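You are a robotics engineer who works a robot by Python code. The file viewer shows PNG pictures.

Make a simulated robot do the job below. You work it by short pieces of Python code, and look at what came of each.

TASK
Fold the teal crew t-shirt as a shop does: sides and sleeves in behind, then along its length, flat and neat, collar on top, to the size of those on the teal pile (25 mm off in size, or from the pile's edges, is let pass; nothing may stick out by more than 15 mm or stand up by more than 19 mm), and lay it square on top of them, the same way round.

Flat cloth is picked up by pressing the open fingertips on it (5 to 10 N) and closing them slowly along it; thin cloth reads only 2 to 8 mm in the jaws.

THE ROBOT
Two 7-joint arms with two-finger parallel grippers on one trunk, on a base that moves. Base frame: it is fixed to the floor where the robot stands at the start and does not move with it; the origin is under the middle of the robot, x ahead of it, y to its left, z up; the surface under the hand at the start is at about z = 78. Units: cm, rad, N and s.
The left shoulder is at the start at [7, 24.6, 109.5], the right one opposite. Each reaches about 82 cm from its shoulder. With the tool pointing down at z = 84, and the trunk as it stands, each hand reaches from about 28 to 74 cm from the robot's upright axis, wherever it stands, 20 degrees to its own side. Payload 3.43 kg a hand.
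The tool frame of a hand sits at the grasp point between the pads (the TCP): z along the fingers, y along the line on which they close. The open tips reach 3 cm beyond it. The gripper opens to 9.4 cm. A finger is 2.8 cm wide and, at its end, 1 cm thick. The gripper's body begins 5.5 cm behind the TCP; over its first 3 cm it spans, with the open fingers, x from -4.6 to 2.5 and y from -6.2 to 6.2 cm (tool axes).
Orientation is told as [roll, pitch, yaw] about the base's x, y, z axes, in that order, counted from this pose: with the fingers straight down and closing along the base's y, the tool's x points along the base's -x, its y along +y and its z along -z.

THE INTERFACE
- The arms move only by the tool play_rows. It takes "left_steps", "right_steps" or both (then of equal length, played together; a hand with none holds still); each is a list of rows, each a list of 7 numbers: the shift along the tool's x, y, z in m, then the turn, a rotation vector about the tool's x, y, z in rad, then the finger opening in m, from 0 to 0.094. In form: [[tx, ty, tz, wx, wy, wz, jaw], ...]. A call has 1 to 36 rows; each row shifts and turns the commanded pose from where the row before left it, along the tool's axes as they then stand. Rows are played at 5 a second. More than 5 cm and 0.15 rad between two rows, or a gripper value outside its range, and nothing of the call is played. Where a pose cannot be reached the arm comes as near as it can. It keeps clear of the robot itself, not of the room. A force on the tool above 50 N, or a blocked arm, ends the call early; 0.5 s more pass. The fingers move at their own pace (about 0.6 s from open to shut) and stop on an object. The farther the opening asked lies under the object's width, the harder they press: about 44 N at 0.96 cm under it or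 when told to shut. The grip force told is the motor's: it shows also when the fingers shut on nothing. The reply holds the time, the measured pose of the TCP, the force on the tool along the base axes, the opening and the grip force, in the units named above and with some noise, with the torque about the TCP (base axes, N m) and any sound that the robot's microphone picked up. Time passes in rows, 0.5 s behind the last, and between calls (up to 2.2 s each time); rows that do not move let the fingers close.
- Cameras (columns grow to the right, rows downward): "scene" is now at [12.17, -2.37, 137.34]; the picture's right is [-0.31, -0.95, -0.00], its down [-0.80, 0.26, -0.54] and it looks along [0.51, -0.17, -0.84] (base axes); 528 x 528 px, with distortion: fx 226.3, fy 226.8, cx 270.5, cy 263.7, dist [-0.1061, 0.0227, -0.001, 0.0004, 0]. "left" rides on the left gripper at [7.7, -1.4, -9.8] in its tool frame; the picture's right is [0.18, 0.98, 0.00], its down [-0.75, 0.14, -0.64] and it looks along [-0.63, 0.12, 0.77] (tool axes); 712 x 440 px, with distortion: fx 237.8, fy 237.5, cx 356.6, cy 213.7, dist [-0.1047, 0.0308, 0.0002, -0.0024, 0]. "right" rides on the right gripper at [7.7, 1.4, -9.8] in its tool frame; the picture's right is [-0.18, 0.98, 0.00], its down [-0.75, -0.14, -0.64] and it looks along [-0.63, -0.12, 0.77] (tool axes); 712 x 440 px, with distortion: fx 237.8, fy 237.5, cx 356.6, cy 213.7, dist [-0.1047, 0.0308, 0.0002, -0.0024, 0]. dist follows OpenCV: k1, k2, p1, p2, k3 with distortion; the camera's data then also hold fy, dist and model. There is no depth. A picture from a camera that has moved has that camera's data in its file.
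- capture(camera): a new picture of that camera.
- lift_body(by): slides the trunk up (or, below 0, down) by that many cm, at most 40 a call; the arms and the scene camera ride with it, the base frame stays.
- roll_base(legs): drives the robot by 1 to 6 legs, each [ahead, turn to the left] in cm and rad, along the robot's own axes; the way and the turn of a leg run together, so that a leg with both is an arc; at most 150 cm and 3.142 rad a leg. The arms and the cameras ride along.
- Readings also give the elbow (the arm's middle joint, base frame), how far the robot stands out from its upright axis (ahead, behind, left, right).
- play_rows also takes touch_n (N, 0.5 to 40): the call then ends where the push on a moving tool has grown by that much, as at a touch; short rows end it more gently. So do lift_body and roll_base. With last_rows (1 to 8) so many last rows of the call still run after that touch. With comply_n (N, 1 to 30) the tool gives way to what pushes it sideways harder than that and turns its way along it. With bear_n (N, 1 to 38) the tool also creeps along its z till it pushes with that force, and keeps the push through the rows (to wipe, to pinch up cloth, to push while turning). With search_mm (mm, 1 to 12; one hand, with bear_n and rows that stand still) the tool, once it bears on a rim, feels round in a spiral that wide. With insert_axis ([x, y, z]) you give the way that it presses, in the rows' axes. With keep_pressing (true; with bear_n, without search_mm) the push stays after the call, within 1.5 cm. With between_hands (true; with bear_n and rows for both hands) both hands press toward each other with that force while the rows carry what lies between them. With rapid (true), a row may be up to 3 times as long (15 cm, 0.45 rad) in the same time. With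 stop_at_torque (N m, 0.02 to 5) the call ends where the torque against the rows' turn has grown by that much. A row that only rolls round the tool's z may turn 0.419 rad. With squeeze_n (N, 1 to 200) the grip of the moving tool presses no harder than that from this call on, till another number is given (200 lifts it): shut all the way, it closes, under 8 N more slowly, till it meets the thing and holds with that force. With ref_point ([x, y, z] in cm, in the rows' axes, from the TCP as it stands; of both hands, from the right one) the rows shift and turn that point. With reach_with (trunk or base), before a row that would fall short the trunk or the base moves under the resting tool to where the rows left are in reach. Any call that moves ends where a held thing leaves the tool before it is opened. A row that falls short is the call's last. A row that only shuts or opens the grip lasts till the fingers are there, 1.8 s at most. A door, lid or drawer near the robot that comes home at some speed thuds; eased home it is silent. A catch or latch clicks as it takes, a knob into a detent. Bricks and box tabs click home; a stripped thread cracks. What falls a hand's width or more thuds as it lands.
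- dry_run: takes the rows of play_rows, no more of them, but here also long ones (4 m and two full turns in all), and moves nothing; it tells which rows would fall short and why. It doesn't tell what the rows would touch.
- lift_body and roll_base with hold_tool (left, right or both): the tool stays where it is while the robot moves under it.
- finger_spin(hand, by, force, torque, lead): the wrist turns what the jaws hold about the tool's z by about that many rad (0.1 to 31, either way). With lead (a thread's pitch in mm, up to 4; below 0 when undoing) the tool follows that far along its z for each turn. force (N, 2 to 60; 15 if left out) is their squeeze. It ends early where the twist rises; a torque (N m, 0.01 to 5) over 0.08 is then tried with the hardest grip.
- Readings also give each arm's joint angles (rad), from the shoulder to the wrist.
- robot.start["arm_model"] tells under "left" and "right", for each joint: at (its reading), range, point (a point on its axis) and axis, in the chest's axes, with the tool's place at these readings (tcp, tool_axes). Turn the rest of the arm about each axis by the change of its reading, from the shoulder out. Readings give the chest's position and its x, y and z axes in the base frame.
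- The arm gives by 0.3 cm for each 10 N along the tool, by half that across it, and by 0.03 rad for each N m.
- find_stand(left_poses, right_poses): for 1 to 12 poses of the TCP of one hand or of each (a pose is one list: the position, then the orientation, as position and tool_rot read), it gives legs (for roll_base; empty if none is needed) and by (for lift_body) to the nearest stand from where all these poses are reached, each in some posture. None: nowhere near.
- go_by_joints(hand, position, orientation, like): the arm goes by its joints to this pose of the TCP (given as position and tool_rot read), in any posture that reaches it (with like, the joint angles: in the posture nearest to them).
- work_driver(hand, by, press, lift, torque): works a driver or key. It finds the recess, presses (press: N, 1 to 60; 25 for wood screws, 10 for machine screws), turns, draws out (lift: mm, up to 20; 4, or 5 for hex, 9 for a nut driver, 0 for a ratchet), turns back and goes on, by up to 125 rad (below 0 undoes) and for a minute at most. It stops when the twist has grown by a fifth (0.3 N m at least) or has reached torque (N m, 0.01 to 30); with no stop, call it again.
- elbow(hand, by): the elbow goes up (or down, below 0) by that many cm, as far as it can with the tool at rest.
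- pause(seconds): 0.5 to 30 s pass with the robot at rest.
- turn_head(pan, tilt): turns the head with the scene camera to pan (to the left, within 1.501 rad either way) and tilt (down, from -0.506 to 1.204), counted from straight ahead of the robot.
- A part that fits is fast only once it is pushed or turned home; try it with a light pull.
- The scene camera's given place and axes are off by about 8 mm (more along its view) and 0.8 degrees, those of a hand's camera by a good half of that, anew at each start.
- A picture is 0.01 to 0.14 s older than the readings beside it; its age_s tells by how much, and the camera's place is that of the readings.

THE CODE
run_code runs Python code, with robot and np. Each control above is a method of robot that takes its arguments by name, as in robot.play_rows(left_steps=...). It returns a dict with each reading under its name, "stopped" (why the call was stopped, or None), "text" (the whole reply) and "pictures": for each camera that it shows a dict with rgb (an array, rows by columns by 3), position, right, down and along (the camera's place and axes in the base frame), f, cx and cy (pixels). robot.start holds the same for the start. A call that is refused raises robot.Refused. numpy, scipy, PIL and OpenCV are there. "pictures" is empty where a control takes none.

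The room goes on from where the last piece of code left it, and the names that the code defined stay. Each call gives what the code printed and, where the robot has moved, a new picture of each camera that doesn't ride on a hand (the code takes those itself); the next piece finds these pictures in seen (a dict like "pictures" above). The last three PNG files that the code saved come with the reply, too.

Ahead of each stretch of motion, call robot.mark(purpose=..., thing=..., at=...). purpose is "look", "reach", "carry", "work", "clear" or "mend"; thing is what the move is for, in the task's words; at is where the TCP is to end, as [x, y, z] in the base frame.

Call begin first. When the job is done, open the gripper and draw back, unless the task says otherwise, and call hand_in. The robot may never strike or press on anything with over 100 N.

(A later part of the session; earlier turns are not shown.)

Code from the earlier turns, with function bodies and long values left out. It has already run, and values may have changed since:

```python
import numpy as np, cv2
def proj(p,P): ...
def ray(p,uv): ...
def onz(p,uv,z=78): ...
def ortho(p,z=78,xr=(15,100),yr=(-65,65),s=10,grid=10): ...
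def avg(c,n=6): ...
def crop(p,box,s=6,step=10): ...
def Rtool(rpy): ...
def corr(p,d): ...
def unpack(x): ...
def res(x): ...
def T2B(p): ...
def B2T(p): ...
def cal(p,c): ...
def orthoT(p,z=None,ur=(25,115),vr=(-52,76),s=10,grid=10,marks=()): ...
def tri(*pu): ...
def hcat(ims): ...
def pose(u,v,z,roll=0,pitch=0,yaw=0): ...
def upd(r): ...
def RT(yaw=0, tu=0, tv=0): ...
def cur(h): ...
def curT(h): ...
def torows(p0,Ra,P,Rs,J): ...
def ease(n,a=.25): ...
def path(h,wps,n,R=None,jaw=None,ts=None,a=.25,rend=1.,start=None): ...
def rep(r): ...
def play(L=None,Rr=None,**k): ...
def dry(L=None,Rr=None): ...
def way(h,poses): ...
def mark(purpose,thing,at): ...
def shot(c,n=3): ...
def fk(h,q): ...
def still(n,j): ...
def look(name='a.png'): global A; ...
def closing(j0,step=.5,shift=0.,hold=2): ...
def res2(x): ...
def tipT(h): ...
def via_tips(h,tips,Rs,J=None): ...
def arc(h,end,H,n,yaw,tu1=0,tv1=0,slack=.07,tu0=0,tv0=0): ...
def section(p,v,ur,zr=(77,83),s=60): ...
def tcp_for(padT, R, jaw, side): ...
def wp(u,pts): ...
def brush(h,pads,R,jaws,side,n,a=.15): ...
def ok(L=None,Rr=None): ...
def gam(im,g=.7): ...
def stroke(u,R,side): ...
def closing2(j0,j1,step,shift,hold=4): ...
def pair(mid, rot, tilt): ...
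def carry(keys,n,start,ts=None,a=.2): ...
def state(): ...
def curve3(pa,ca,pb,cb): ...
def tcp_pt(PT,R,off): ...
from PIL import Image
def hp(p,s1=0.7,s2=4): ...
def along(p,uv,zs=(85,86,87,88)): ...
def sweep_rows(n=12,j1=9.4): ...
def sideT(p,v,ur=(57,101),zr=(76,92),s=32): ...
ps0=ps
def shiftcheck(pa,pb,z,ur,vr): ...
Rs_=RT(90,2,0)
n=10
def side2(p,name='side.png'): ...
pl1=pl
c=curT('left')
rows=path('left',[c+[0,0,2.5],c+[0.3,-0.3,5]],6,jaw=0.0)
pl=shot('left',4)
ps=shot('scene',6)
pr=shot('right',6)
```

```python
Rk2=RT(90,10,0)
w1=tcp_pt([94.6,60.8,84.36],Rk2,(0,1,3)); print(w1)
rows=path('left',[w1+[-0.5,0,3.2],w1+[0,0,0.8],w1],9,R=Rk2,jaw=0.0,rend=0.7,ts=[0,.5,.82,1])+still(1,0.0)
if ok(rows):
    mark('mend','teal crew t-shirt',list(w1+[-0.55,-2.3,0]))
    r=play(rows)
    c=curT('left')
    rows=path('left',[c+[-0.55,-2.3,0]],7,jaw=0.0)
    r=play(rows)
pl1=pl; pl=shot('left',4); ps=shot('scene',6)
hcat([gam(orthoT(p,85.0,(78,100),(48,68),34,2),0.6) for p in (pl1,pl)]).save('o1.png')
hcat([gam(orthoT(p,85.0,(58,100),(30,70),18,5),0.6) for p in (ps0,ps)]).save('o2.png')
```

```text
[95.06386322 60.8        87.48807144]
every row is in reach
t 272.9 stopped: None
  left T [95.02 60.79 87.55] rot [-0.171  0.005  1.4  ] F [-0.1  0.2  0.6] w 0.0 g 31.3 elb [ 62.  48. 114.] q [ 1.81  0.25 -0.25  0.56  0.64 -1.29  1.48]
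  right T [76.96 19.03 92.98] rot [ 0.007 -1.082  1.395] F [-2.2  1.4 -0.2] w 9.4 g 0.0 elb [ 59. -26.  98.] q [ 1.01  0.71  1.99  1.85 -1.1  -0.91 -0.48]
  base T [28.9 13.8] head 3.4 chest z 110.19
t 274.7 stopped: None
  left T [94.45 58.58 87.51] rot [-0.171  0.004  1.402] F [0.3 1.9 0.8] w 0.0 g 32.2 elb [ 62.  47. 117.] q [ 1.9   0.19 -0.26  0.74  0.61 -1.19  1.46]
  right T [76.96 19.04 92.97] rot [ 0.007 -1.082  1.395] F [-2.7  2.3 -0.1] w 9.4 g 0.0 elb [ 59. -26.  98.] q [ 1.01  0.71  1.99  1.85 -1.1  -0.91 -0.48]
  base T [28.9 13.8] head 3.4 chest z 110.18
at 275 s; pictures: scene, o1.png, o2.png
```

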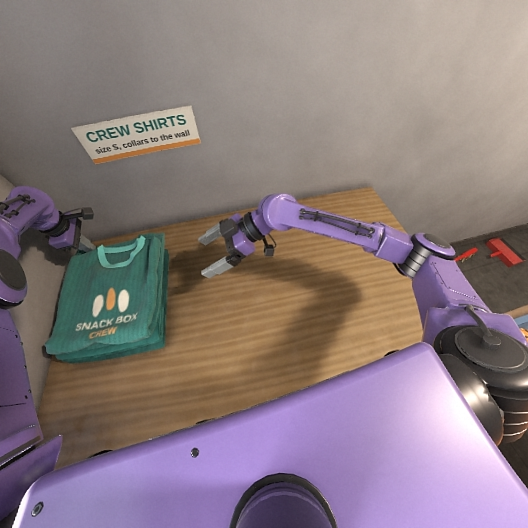

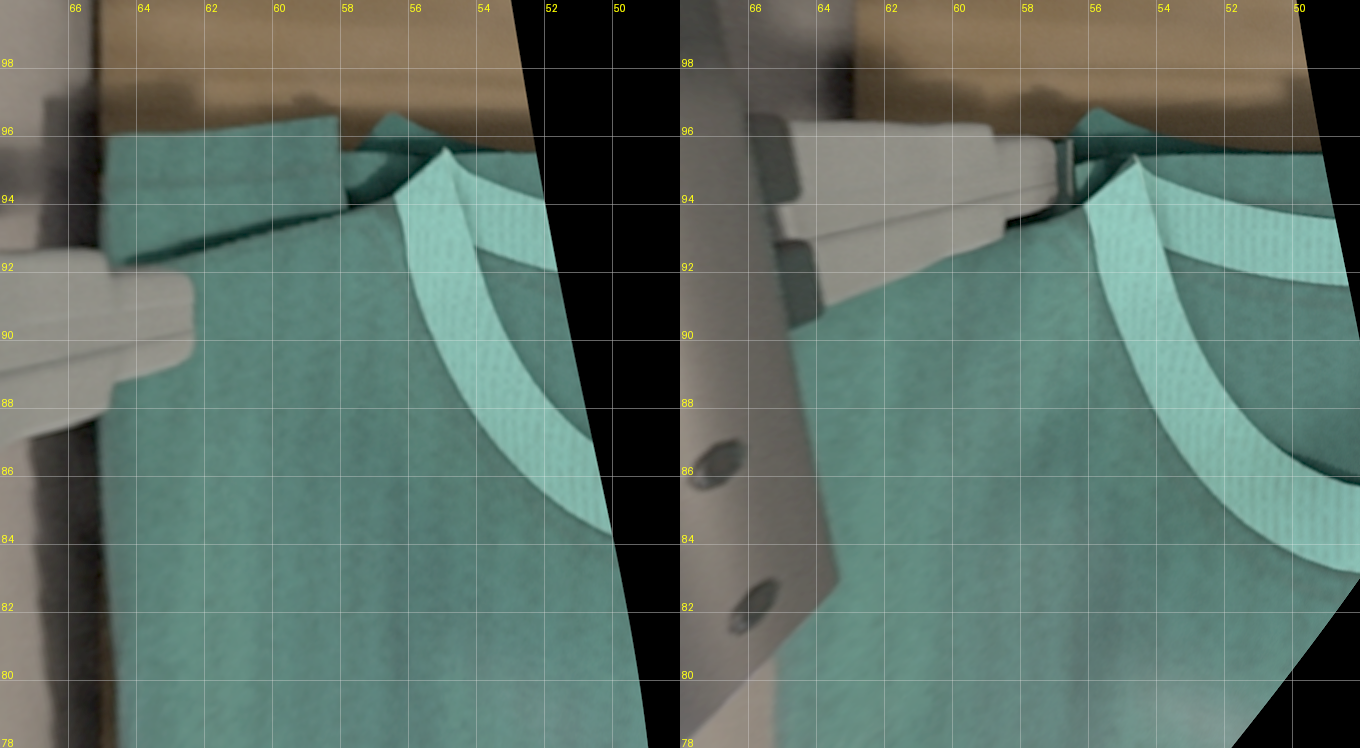

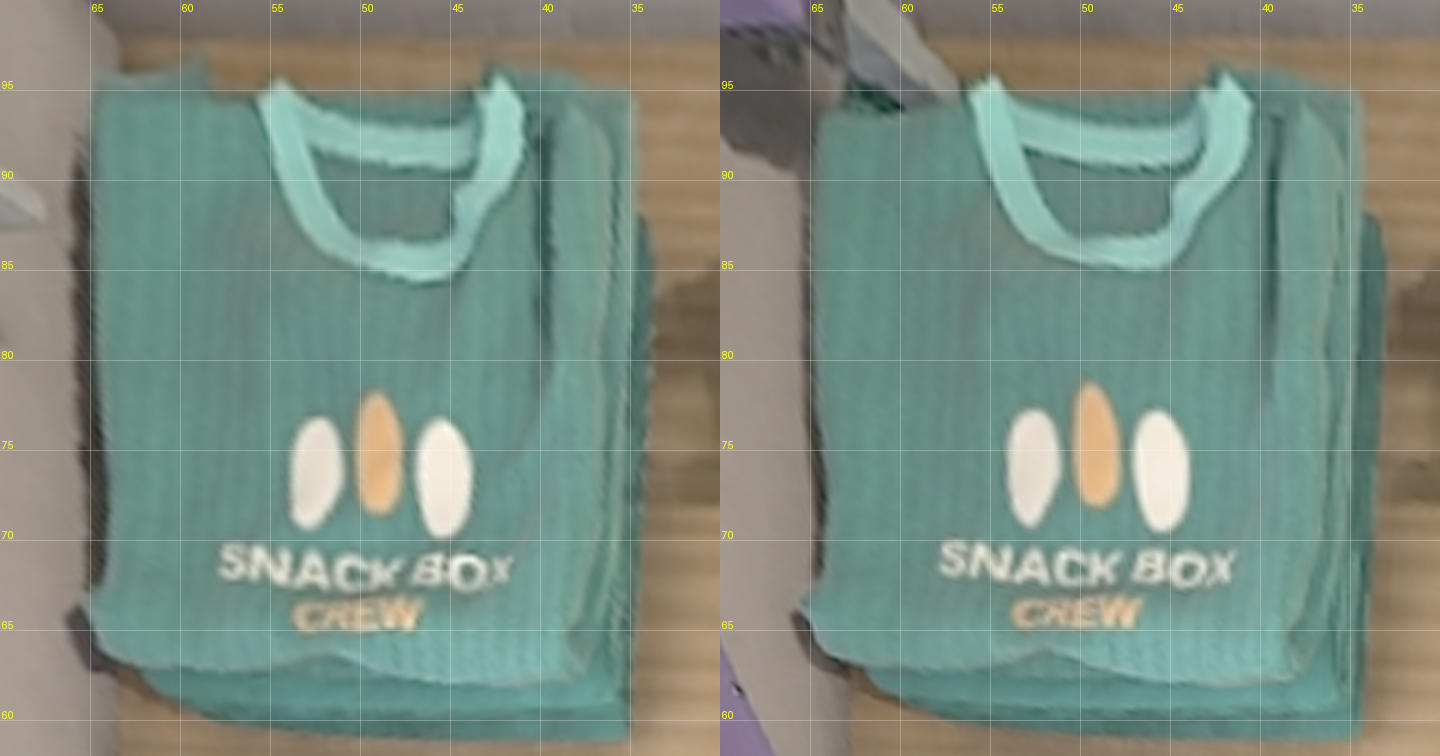

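```python
c=curT('left')
Rp=RT(90,0,0)
n=16
J=[0,0,0]+list(np.clip(np.linspace(0.8,9,n-3),0,7.4))
rows=path('left',[c+[0.1,0,2.6],[92,54,95],[86.5,41,95],[85.7,37.7,92.6]],n,R=Rp,jaw=J)
if ok(rows):
    mark('mend','teal crew t-shirt',[85.7,37.7,88.2])
    r=play(rows)
pl=shot('left',4); ps=shot('scene',6); pr=shot('right',6)
gam(Image.fromarray(pl['rgb']).resize((1424,880),Image.LANCZOS),0.65).save('l.png')
hcat([gam(orthoT(p,85.0,(58,100),(30,70),18,5),0.6) for p in (ps0,ps)]).save('o2.png')
side2(pr)
```

```text
every row is in reach
t 278.5 stopped: None
  left T [85.73 37.61 92.56] rot [-0.003 -0.002  1.403] F [-0.8 -0.  -0.7] w 7.41 g 0.1 elb [ 57.  34. 128.] q [ 2.36 -0.22 -0.11  1.42  0.59 -1.13  1.74]
  right T [76.97 19.04 92.97] rot [ 0.007 -1.082  1.395] F [-2.3  1.1  0. ] w 9.4 g 0.1 elb [ 59. -26.  98.] q [ 1.01  0.71  1.99  1.85 -1.1  -0.91 -0.48]
  base T [28.9 13.8] head 3.4 chest z 110.18
at 279 s; pictures: scene, l.png, o2.png, side.png
```

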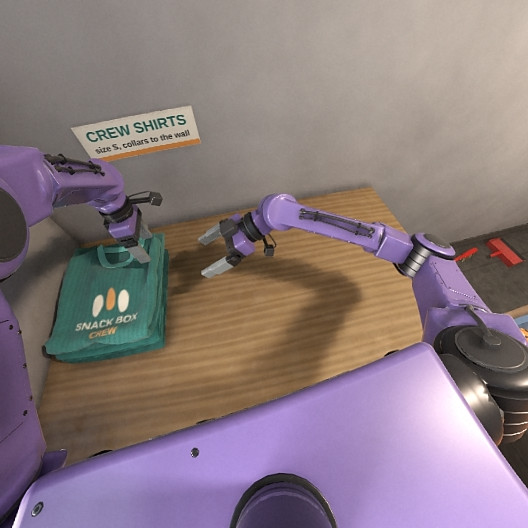

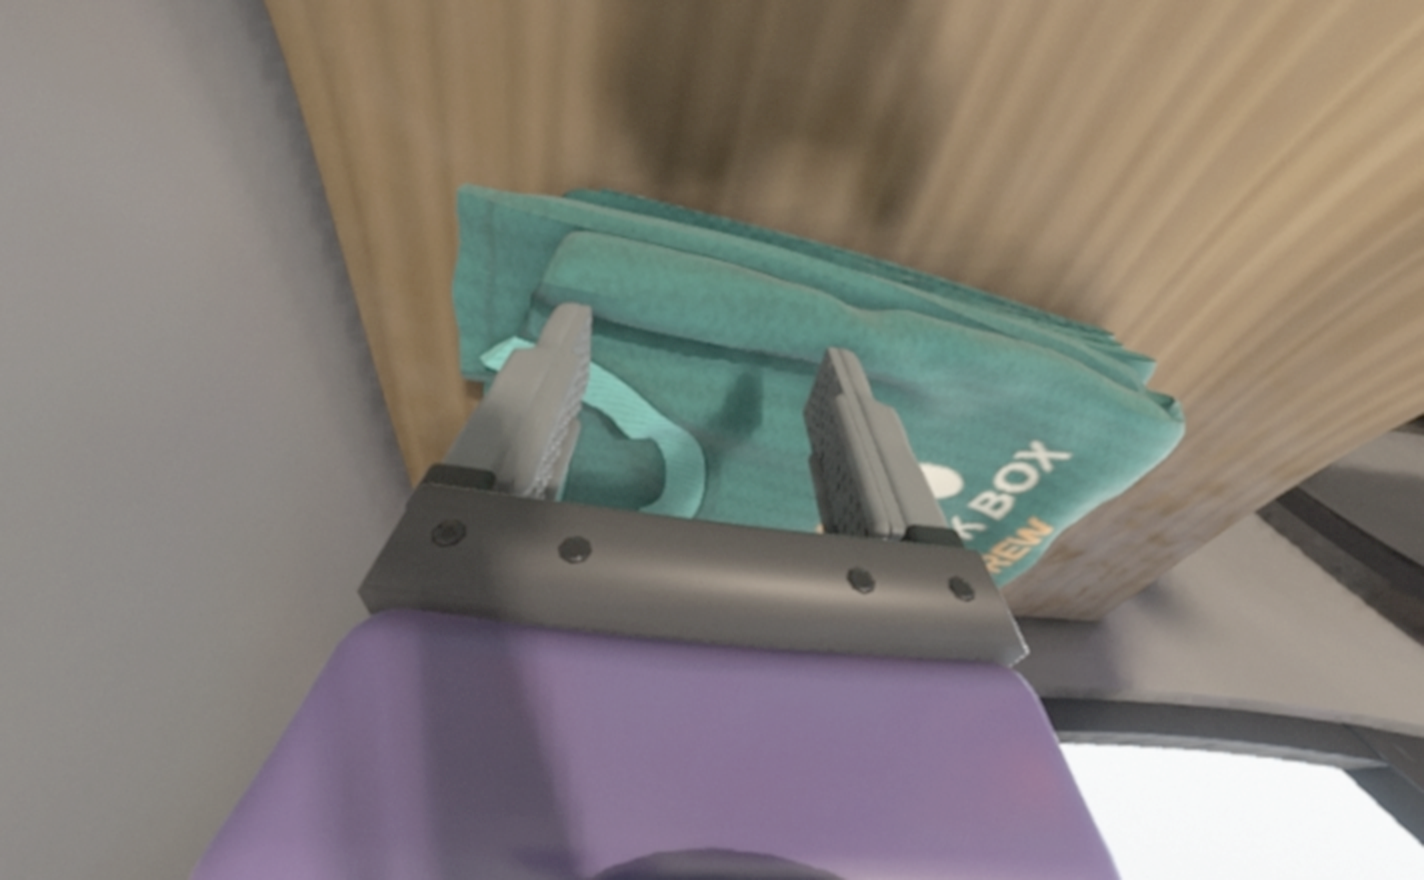

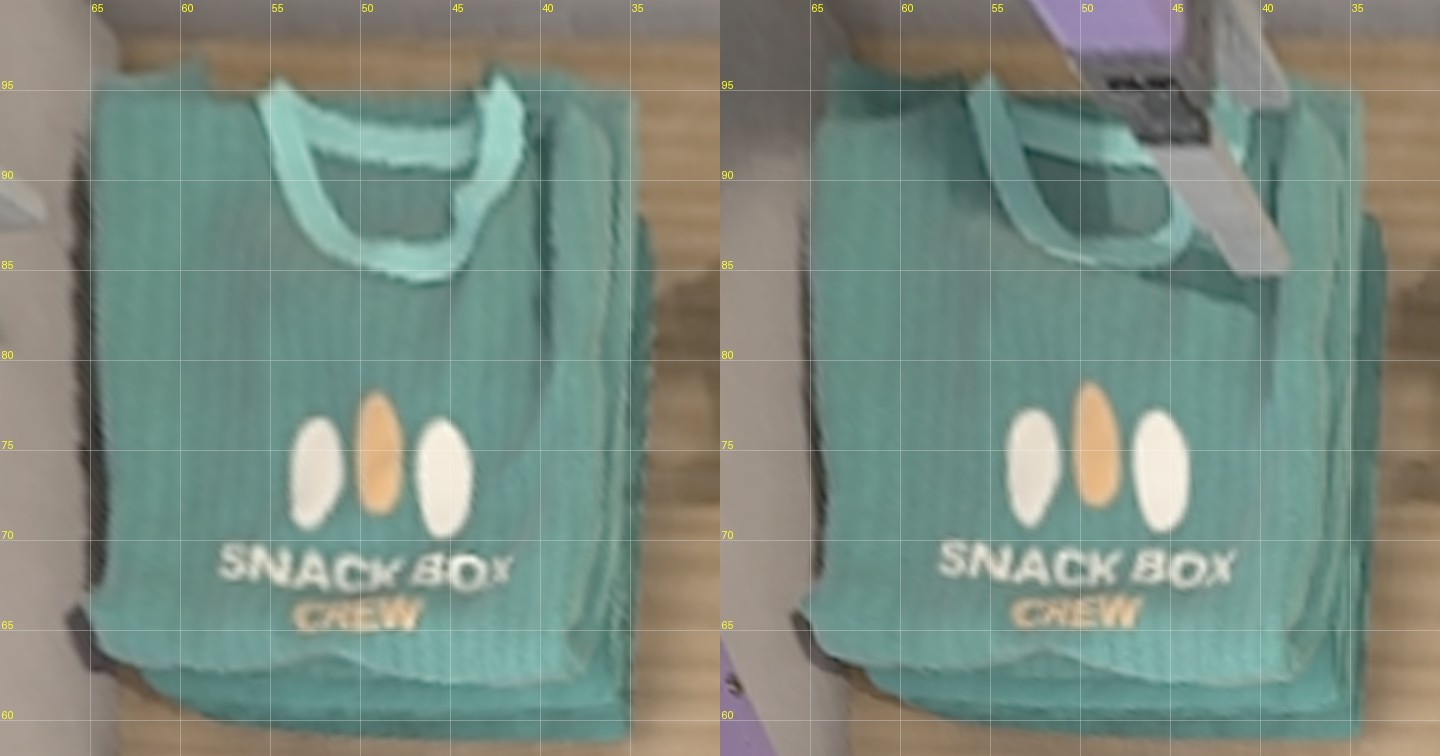

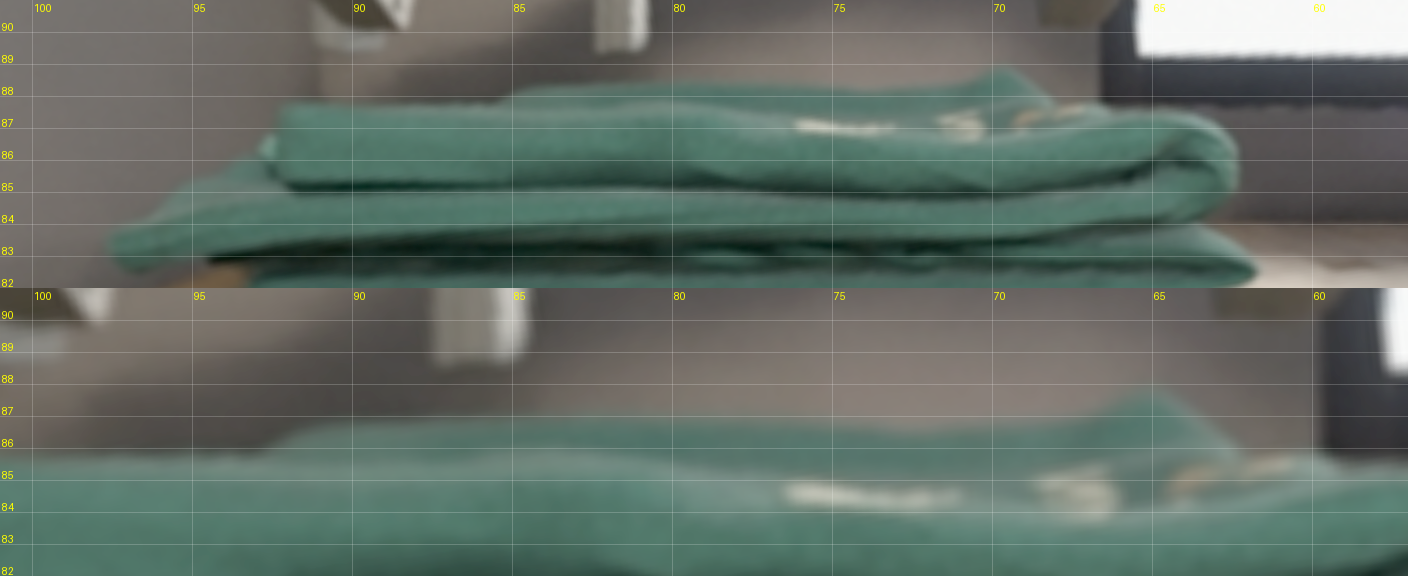

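```python
print(B2T(pl['position']))
hcat([gam(orthoT(p,86.5,(60,99),(31,47),24,2),0.65) for p in (pl,ps)]+[gam(orthoT(p,84.3,(60,99),(31,47),24,2),0.65) for p in (pl,ps)]).save('o1.png')
```

```text
[ 86.98836707  29.30944026 102.89636331]
at 279 s; pictures: o1.png
```

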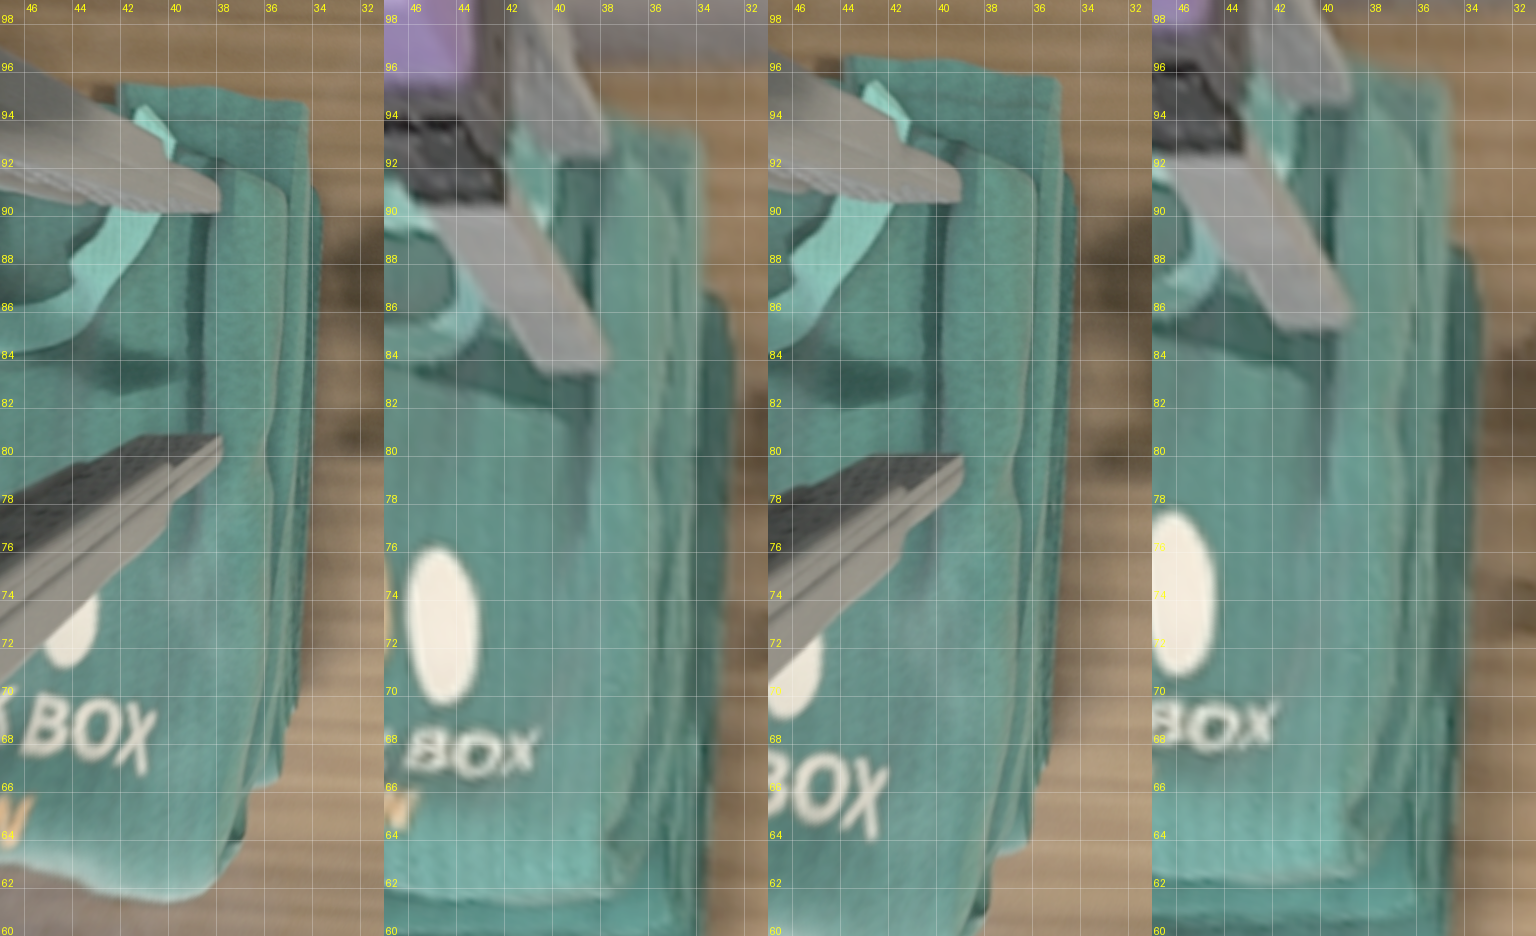

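```python
rows=path('left',[[85.7,36.9,91.0],[85.8,37.3,89.7],[85.9,37.8,88.7]],8,jaw=7.4)
r=play(rows)
c=curT('left')
rows=path('left',[c+[0,0.1,-1.1]],6,jaw=7.4,a=0.1)
r=play(rows,touch_n=6)
print(tipT('left'))
pl1=shot('left',4); pr=shot('right',4)
hcat([gam(orthoT(p,85.5,(60,99),(31,49),24,2),0.65) for p in (pl,pl1)]).save('o1.png')
side2(pr)
```

```text
t 280.5 stopped: None
  left T [85.89 37.71 88.7 ] rot [-0.003 -0.002  1.401] F [ 0.6 -0.1  0.9] w 7.41 g 0.1 elb [ 58.  35. 127.] q [ 2.28 -0.18 -0.08  1.41  0.5  -1.03  1.74]
  right T [76.96 19.03 92.97] rot [ 0.007 -1.082  1.395] F [-1.7  0.8  0.1] w 9.4 g 0.1 elb [ 59. -26.  98.] q [ 1.01  0.71  1.99  1.85 -1.1  -0.91 -0.48]
  base T [28.9 13.8] head 3.4 chest z 110.21
t 282.1 stopped: None
  left T [85.91 37.83 87.92] rot [-0.003 -0.002  1.401] F [-0.4 -0.2  6.5] w 7.41 g 0.1 elb [ 59.  35. 126.] q [ 2.26 -0.18 -0.08  1.4   0.5  -1.02  1.73]
  right T [76.92 18.99 93.  ] rot [ 0.005 -1.084  1.396] F [-2.   1.  -0.3] w 9.4 g 0.0 elb [ 59. -26.  98.] q [ 1.01  0.71  1.99  1.85 -1.1  -0.91 -0.48]
  base T [28.9 13.8] head 3.4 chest z 110.21
[85.92098259 37.83429802 84.9200195 ]
at 282 s; pictures: scene, o1.png, side.png
```

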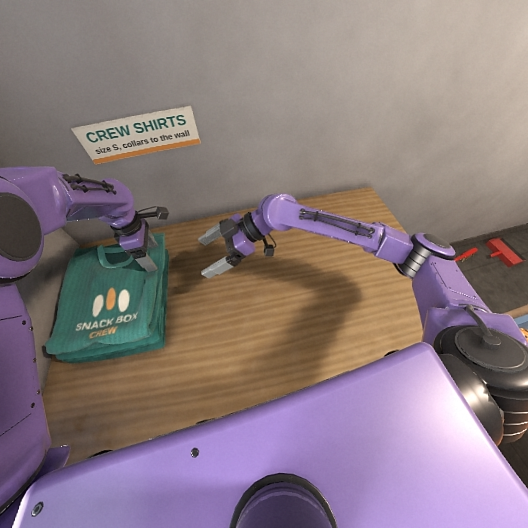

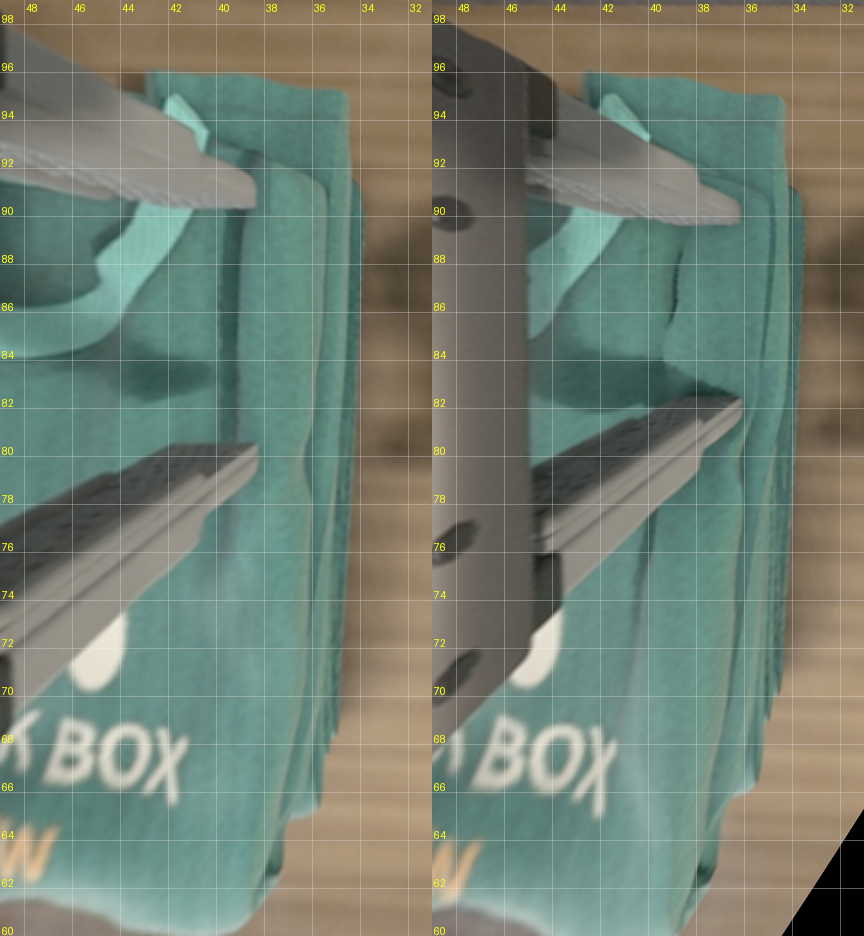

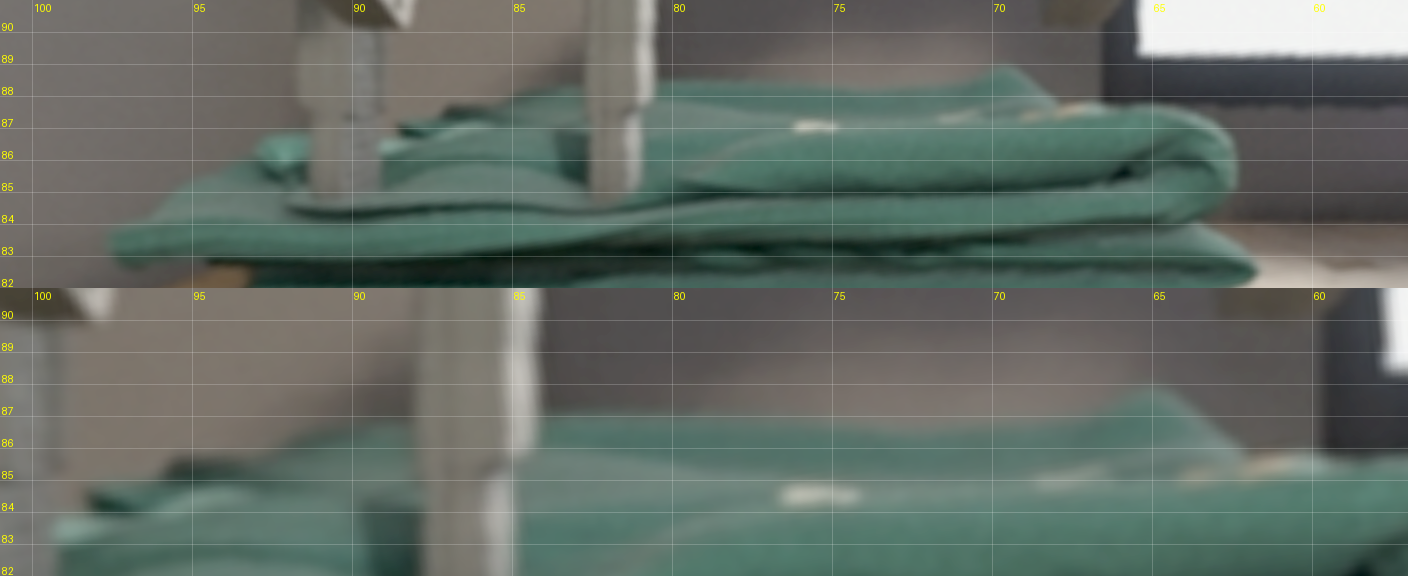

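```python
c=curT('left')
rows=path('left',[c+[0,0,3.0],[80,38.3,94],[71,39,93.6],[68.7,39.2,92.2]],13,jaw=7.4)
if ok(rows):
    mark('mend','teal crew t-shirt',[68.7,39.2,88])
    r=play(rows)
pl=shot('left',4); pr=shot('right',6); ps=shot('scene',6)
hcat([gam(orthoT(p,85.5,(58,100),(30,70),18,5),0.6) for p in (pl,ps)]).save('o2.png')
side2(pr)
```

```text
every row is in reach
t 285.1 stopped: None
  left T [68.64 39.28 91.91] rot [-0.005 -0.002  1.401] F [0.1 0.3 0.5] w 7.41 g 0.0 elb [ 47.  35. 136.] q [ 2.8  -0.16 -0.01  2.19  0.46 -0.73  1.52]
  right T [76.96 19.03 92.97] rot [ 0.007 -1.082  1.395] F [-2.8  1.  -0.1] w 9.4 g 0.1 elb [ 59. -26.  98.] q [ 1.01  0.71  1.99  1.85 -1.1  -0.91 -0.48]
  base T [28.9 13.8] head 3.4 chest z 110.21
at 285 s; pictures: scene, o2.png, side.png
```

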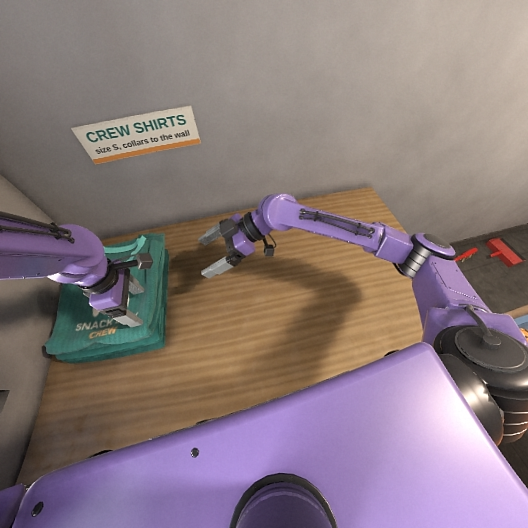

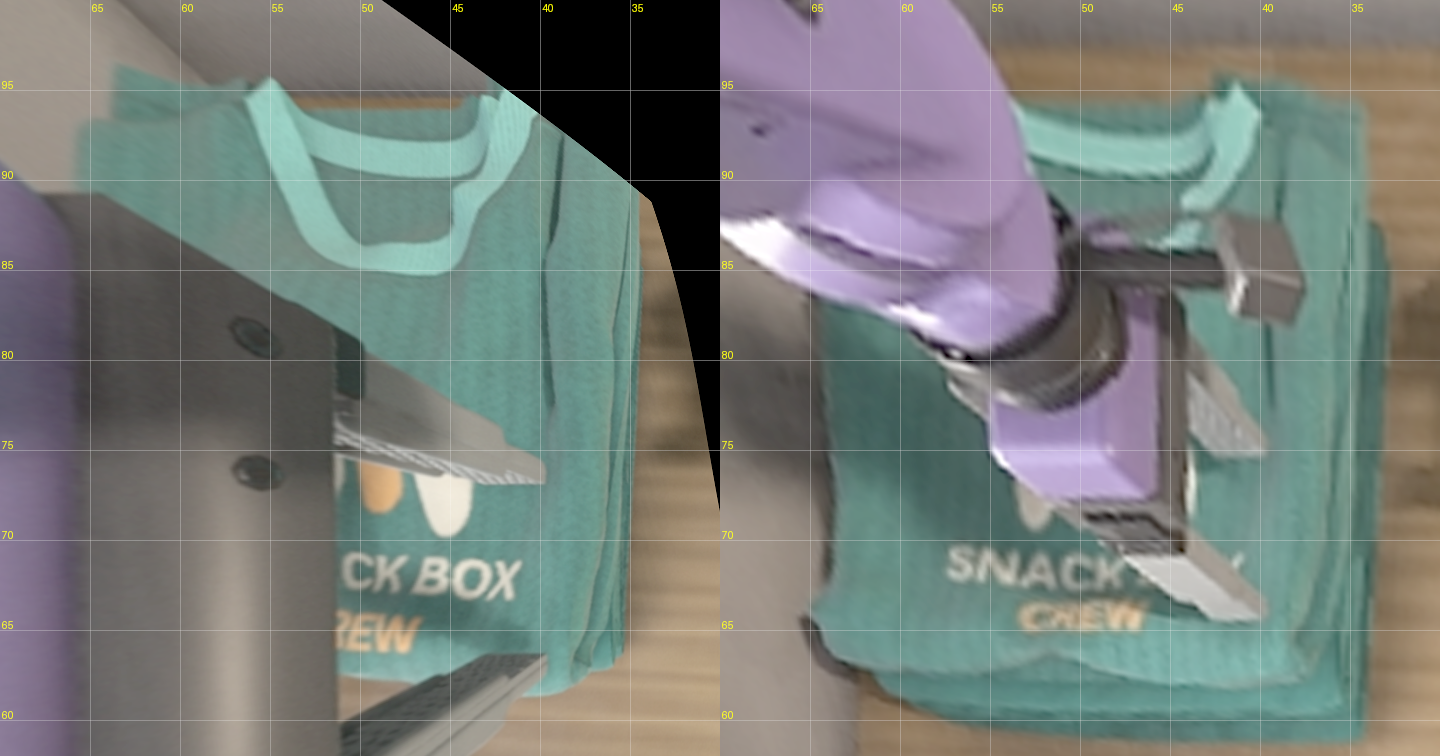

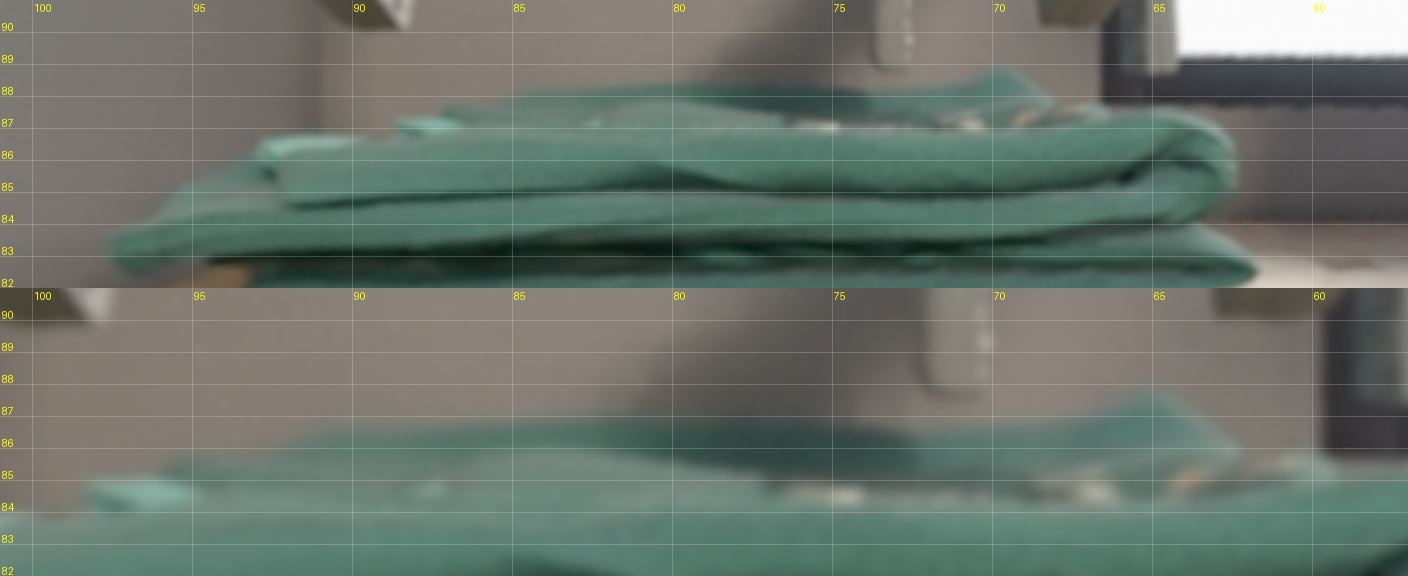

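```python
rows=path('left',[[68.4,39.3,88.8]],5,jaw=7.4)
r=play(rows)
c=curT('left')
r=play(path('left',[c+[0,0,-1.15]],6,jaw=7.4,a=0.1),touch_n=6)
print(tipT('left'))
c=curT('left')
rows=path('left',[c+[0,0,3.2],[68.6,45,94.5],[69,57,94.6],[69.3,61.6,92.6]],15,jaw=7.4)
if ok(rows):
    mark('mend','teal crew t-shirt',[69.3,61.6,88])
    r=play(rows)
pl=shot('left',4); pr=shot('right',6); ps=shot('scene',6)
hcat([gam(orthoT(p,86.5,(58,82),(48,68),34,2),0.6) for p in (pl,ps)]).save('o2.png')
side2(pr)
```

```text
t 286.5 stopped: None
  left T [68.44 39.33 88.76] rot [-0.003 -0.002  1.401] F [-0.2 -0.2  0.5] w 7.41 g 0.0 elb [ 49.  35. 135.] q [ 2.71 -0.16 -0.01  2.19  0.45 -0.62  1.48]
  right T [76.98 19.02 92.97] rot [ 0.007 -1.082  1.395] F [-3.4  1.  -0.2] w 9.4 g 0.0 elb [ 59. -26.  98.] q [ 1.01  0.71  1.99  1.85 -1.1  -0.91 -0.48]
  base T [28.9 13.8] head 3.4 chest z 110.21
t 288.0 stopped: None
  left T [68.48 39.25 87.89] rot [-0.003 -0.002  1.401] F [-0.7  1.5  6. ] w 7.41 g 0.0 elb [ 50.  35. 135.] q [ 2.68 -0.16 -0.01  2.18  0.45 -0.59  1.47]
  right T [76.94 19.   92.99] rot [ 0.007 -1.082  1.395] F [-2.7  0.8 -0.1] w 9.4 g 0.2 elb [ 59. -26.  98.] q [ 1.01  0.71  1.99  1.85 -1.1  -0.91 -0.48]
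  base T [28.9 13.8] head 3.4 chest z 110.21
[68.48637191 39.2553014  84.8900195 ]
every row is in reach
t 291.7 stopped: None
  left T [69.29 61.71 92.29] rot [-0.003 -0.002  1.401] F [-0.5 -0.1  0.1] w 7.41 g 0.1 elb [ 49.  47. 134.] q [ 2.67  0.22 -0.48  1.88  0.28 -0.86  1.18]
  right T [76.97 19.03 92.97] rot [ 0.007 -1.082  1.395] F [-1.9  1.3  0.4] w 9.4 g 0.1 elb [ 59. -26.  98.] q [ 1.01  0.71  1.99  1.85 -1.1  -0.91 -0.48]
  base T [28.9 13.8] head 3.4 chest z 110.21
at 292 s; pictures: scene, o2.png, side.png
```

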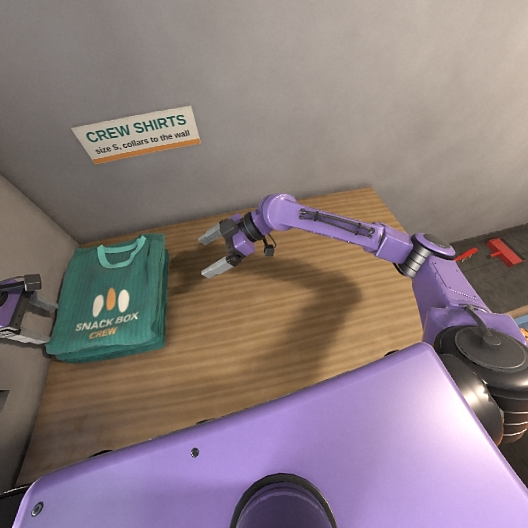

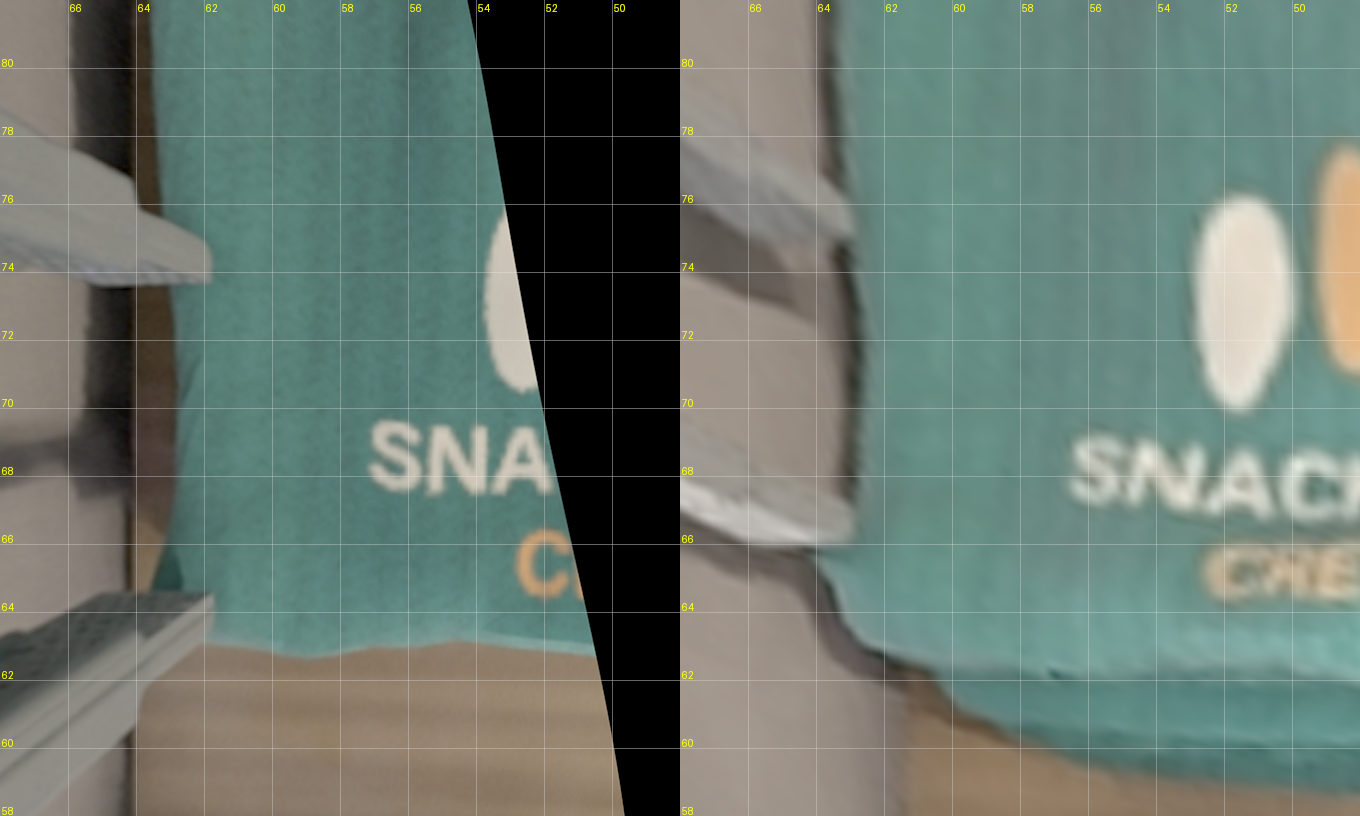

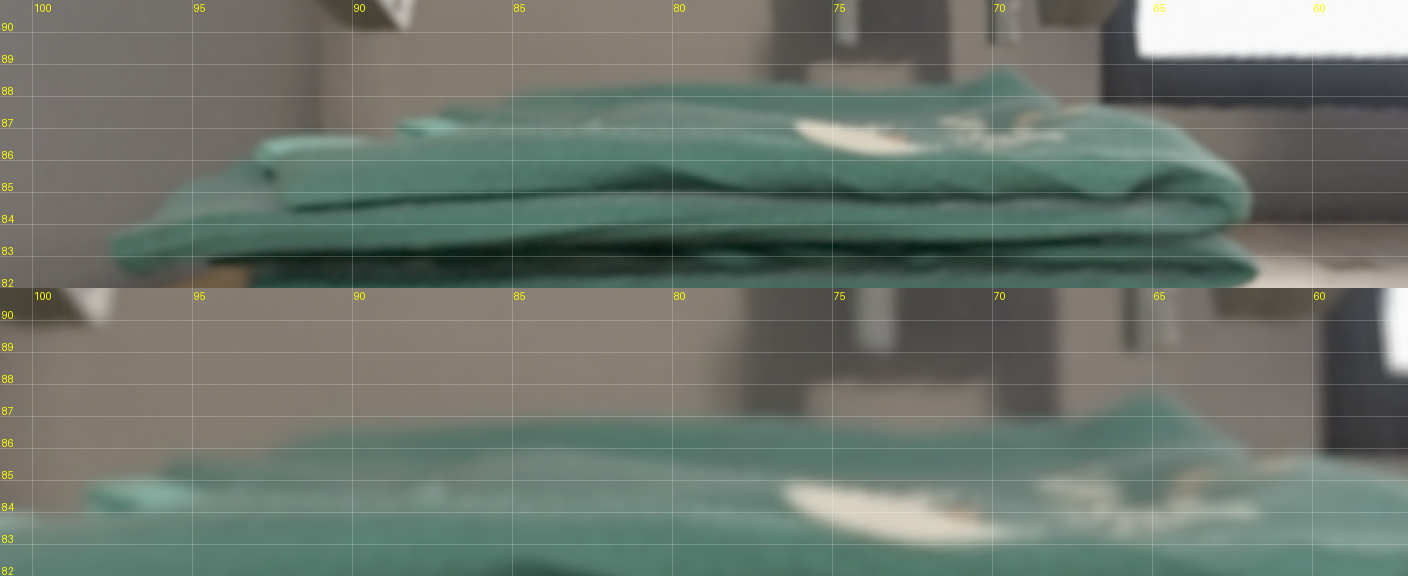

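```python
rows=path('left',[[69.0,61.5,88.8]],5,jaw=7.4)
r=play(rows)
c=curT('left')
r=play(path('left',[c+[0,0,-1.15]],6,jaw=7.4,a=0.1),touch_n=6)
print(tipT('left'))
c=curT('left')
rows=path('left',[c+[0,0,3.2],[70.5,58,95.5],[74,50,98]],11,jaw=7.4)
if ok(rows):
    mark('clear','teal crew t-shirt',[74,50,98])
    r=play(rows)
pl=shot('left',6); pr=shot('right',8); ps=shot('scene',8)
hcat([gam(orthoT(p,85.5,(58,100),(30,70),18,5),0.6) for p in (pl,ps)]).save('o2.png')
a=sideT(pr,37.5,zr=(82,91)); b=sideT(pr,46,zr=(82,91)); c_=sideT(pr,61.5,zr=(82,91))
im=Image.new('RGB',(a.width,a.height*3)); [im.paste(x,(0,i*a.height)) for i,x in enumerate((a,b,c_))]; im.save('side.png')
```

```text
t 293.0 stopped: None
  left T [69.03 61.54 88.85] rot [-0.003 -0.002  1.401] F [-0.2  0.6  1.4] w 7.41 g 0.0 elb [ 50.  48. 132.] q [ 2.6   0.26 -0.46  1.89  0.24 -0.76  1.16]
  right T [76.97 19.05 92.97] rot [ 0.007 -1.082  1.395] F [-2.3  1.   0.1] w 9.4 g 0.0 elb [ 59. -26.  98.] q [ 1.01  0.71  1.99  1.85 -1.1  -0.91 -0.48]
  base T [28.9 13.8] head 3.4 chest z 110.18
t 294.7 stopped: None
  left T [69.04 61.48 87.9 ] rot [-0.003 -0.002  1.401] F [ 0.2 -0.3  4.2] w 7.41 g 0.0 elb [ 51.  49. 132.] q [ 2.58  0.27 -0.45  1.89  0.23 -0.73  1.15]
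  right T [76.94 18.99 92.98] rot [ 0.007 -1.084  1.395] F [-2.2  1.1  0.4] w 9.4 g 0.0 elb [ 59. -26.  98.] q [ 1.01  0.71  1.99  1.85 -1.1  -0.91 -0.48]
  base T [28.9 13.8] head 3.4 chest z 110.18
[69.04963102 61.48382225 84.9000195 ]
every row is in reach
t 297.5 stopped: None
  left T [73.99 50.02 97.78] rot [-0.003 -0.002  1.403] F [ 0.   0.3 -1.5] w 7.41 g 0.0 elb [ 48.  40. 136.] q [ 2.74 -0.02 -0.26  1.89  0.43 -1.02  1.46]
  right T [76.97 19.04 92.97] rot [ 0.007 -1.082  1.395] F [-2.2  1.   0.3] w 9.4 g 0.1 elb [ 59. -26.  98.] q [ 1.01  0.71  1.99  1.85 -1.1  -0.91 -0.48]
  base T [28.9 13.8] head 3.4 chest z 110.18
at 297 s; pictures: scene, o2.png, side.png
```

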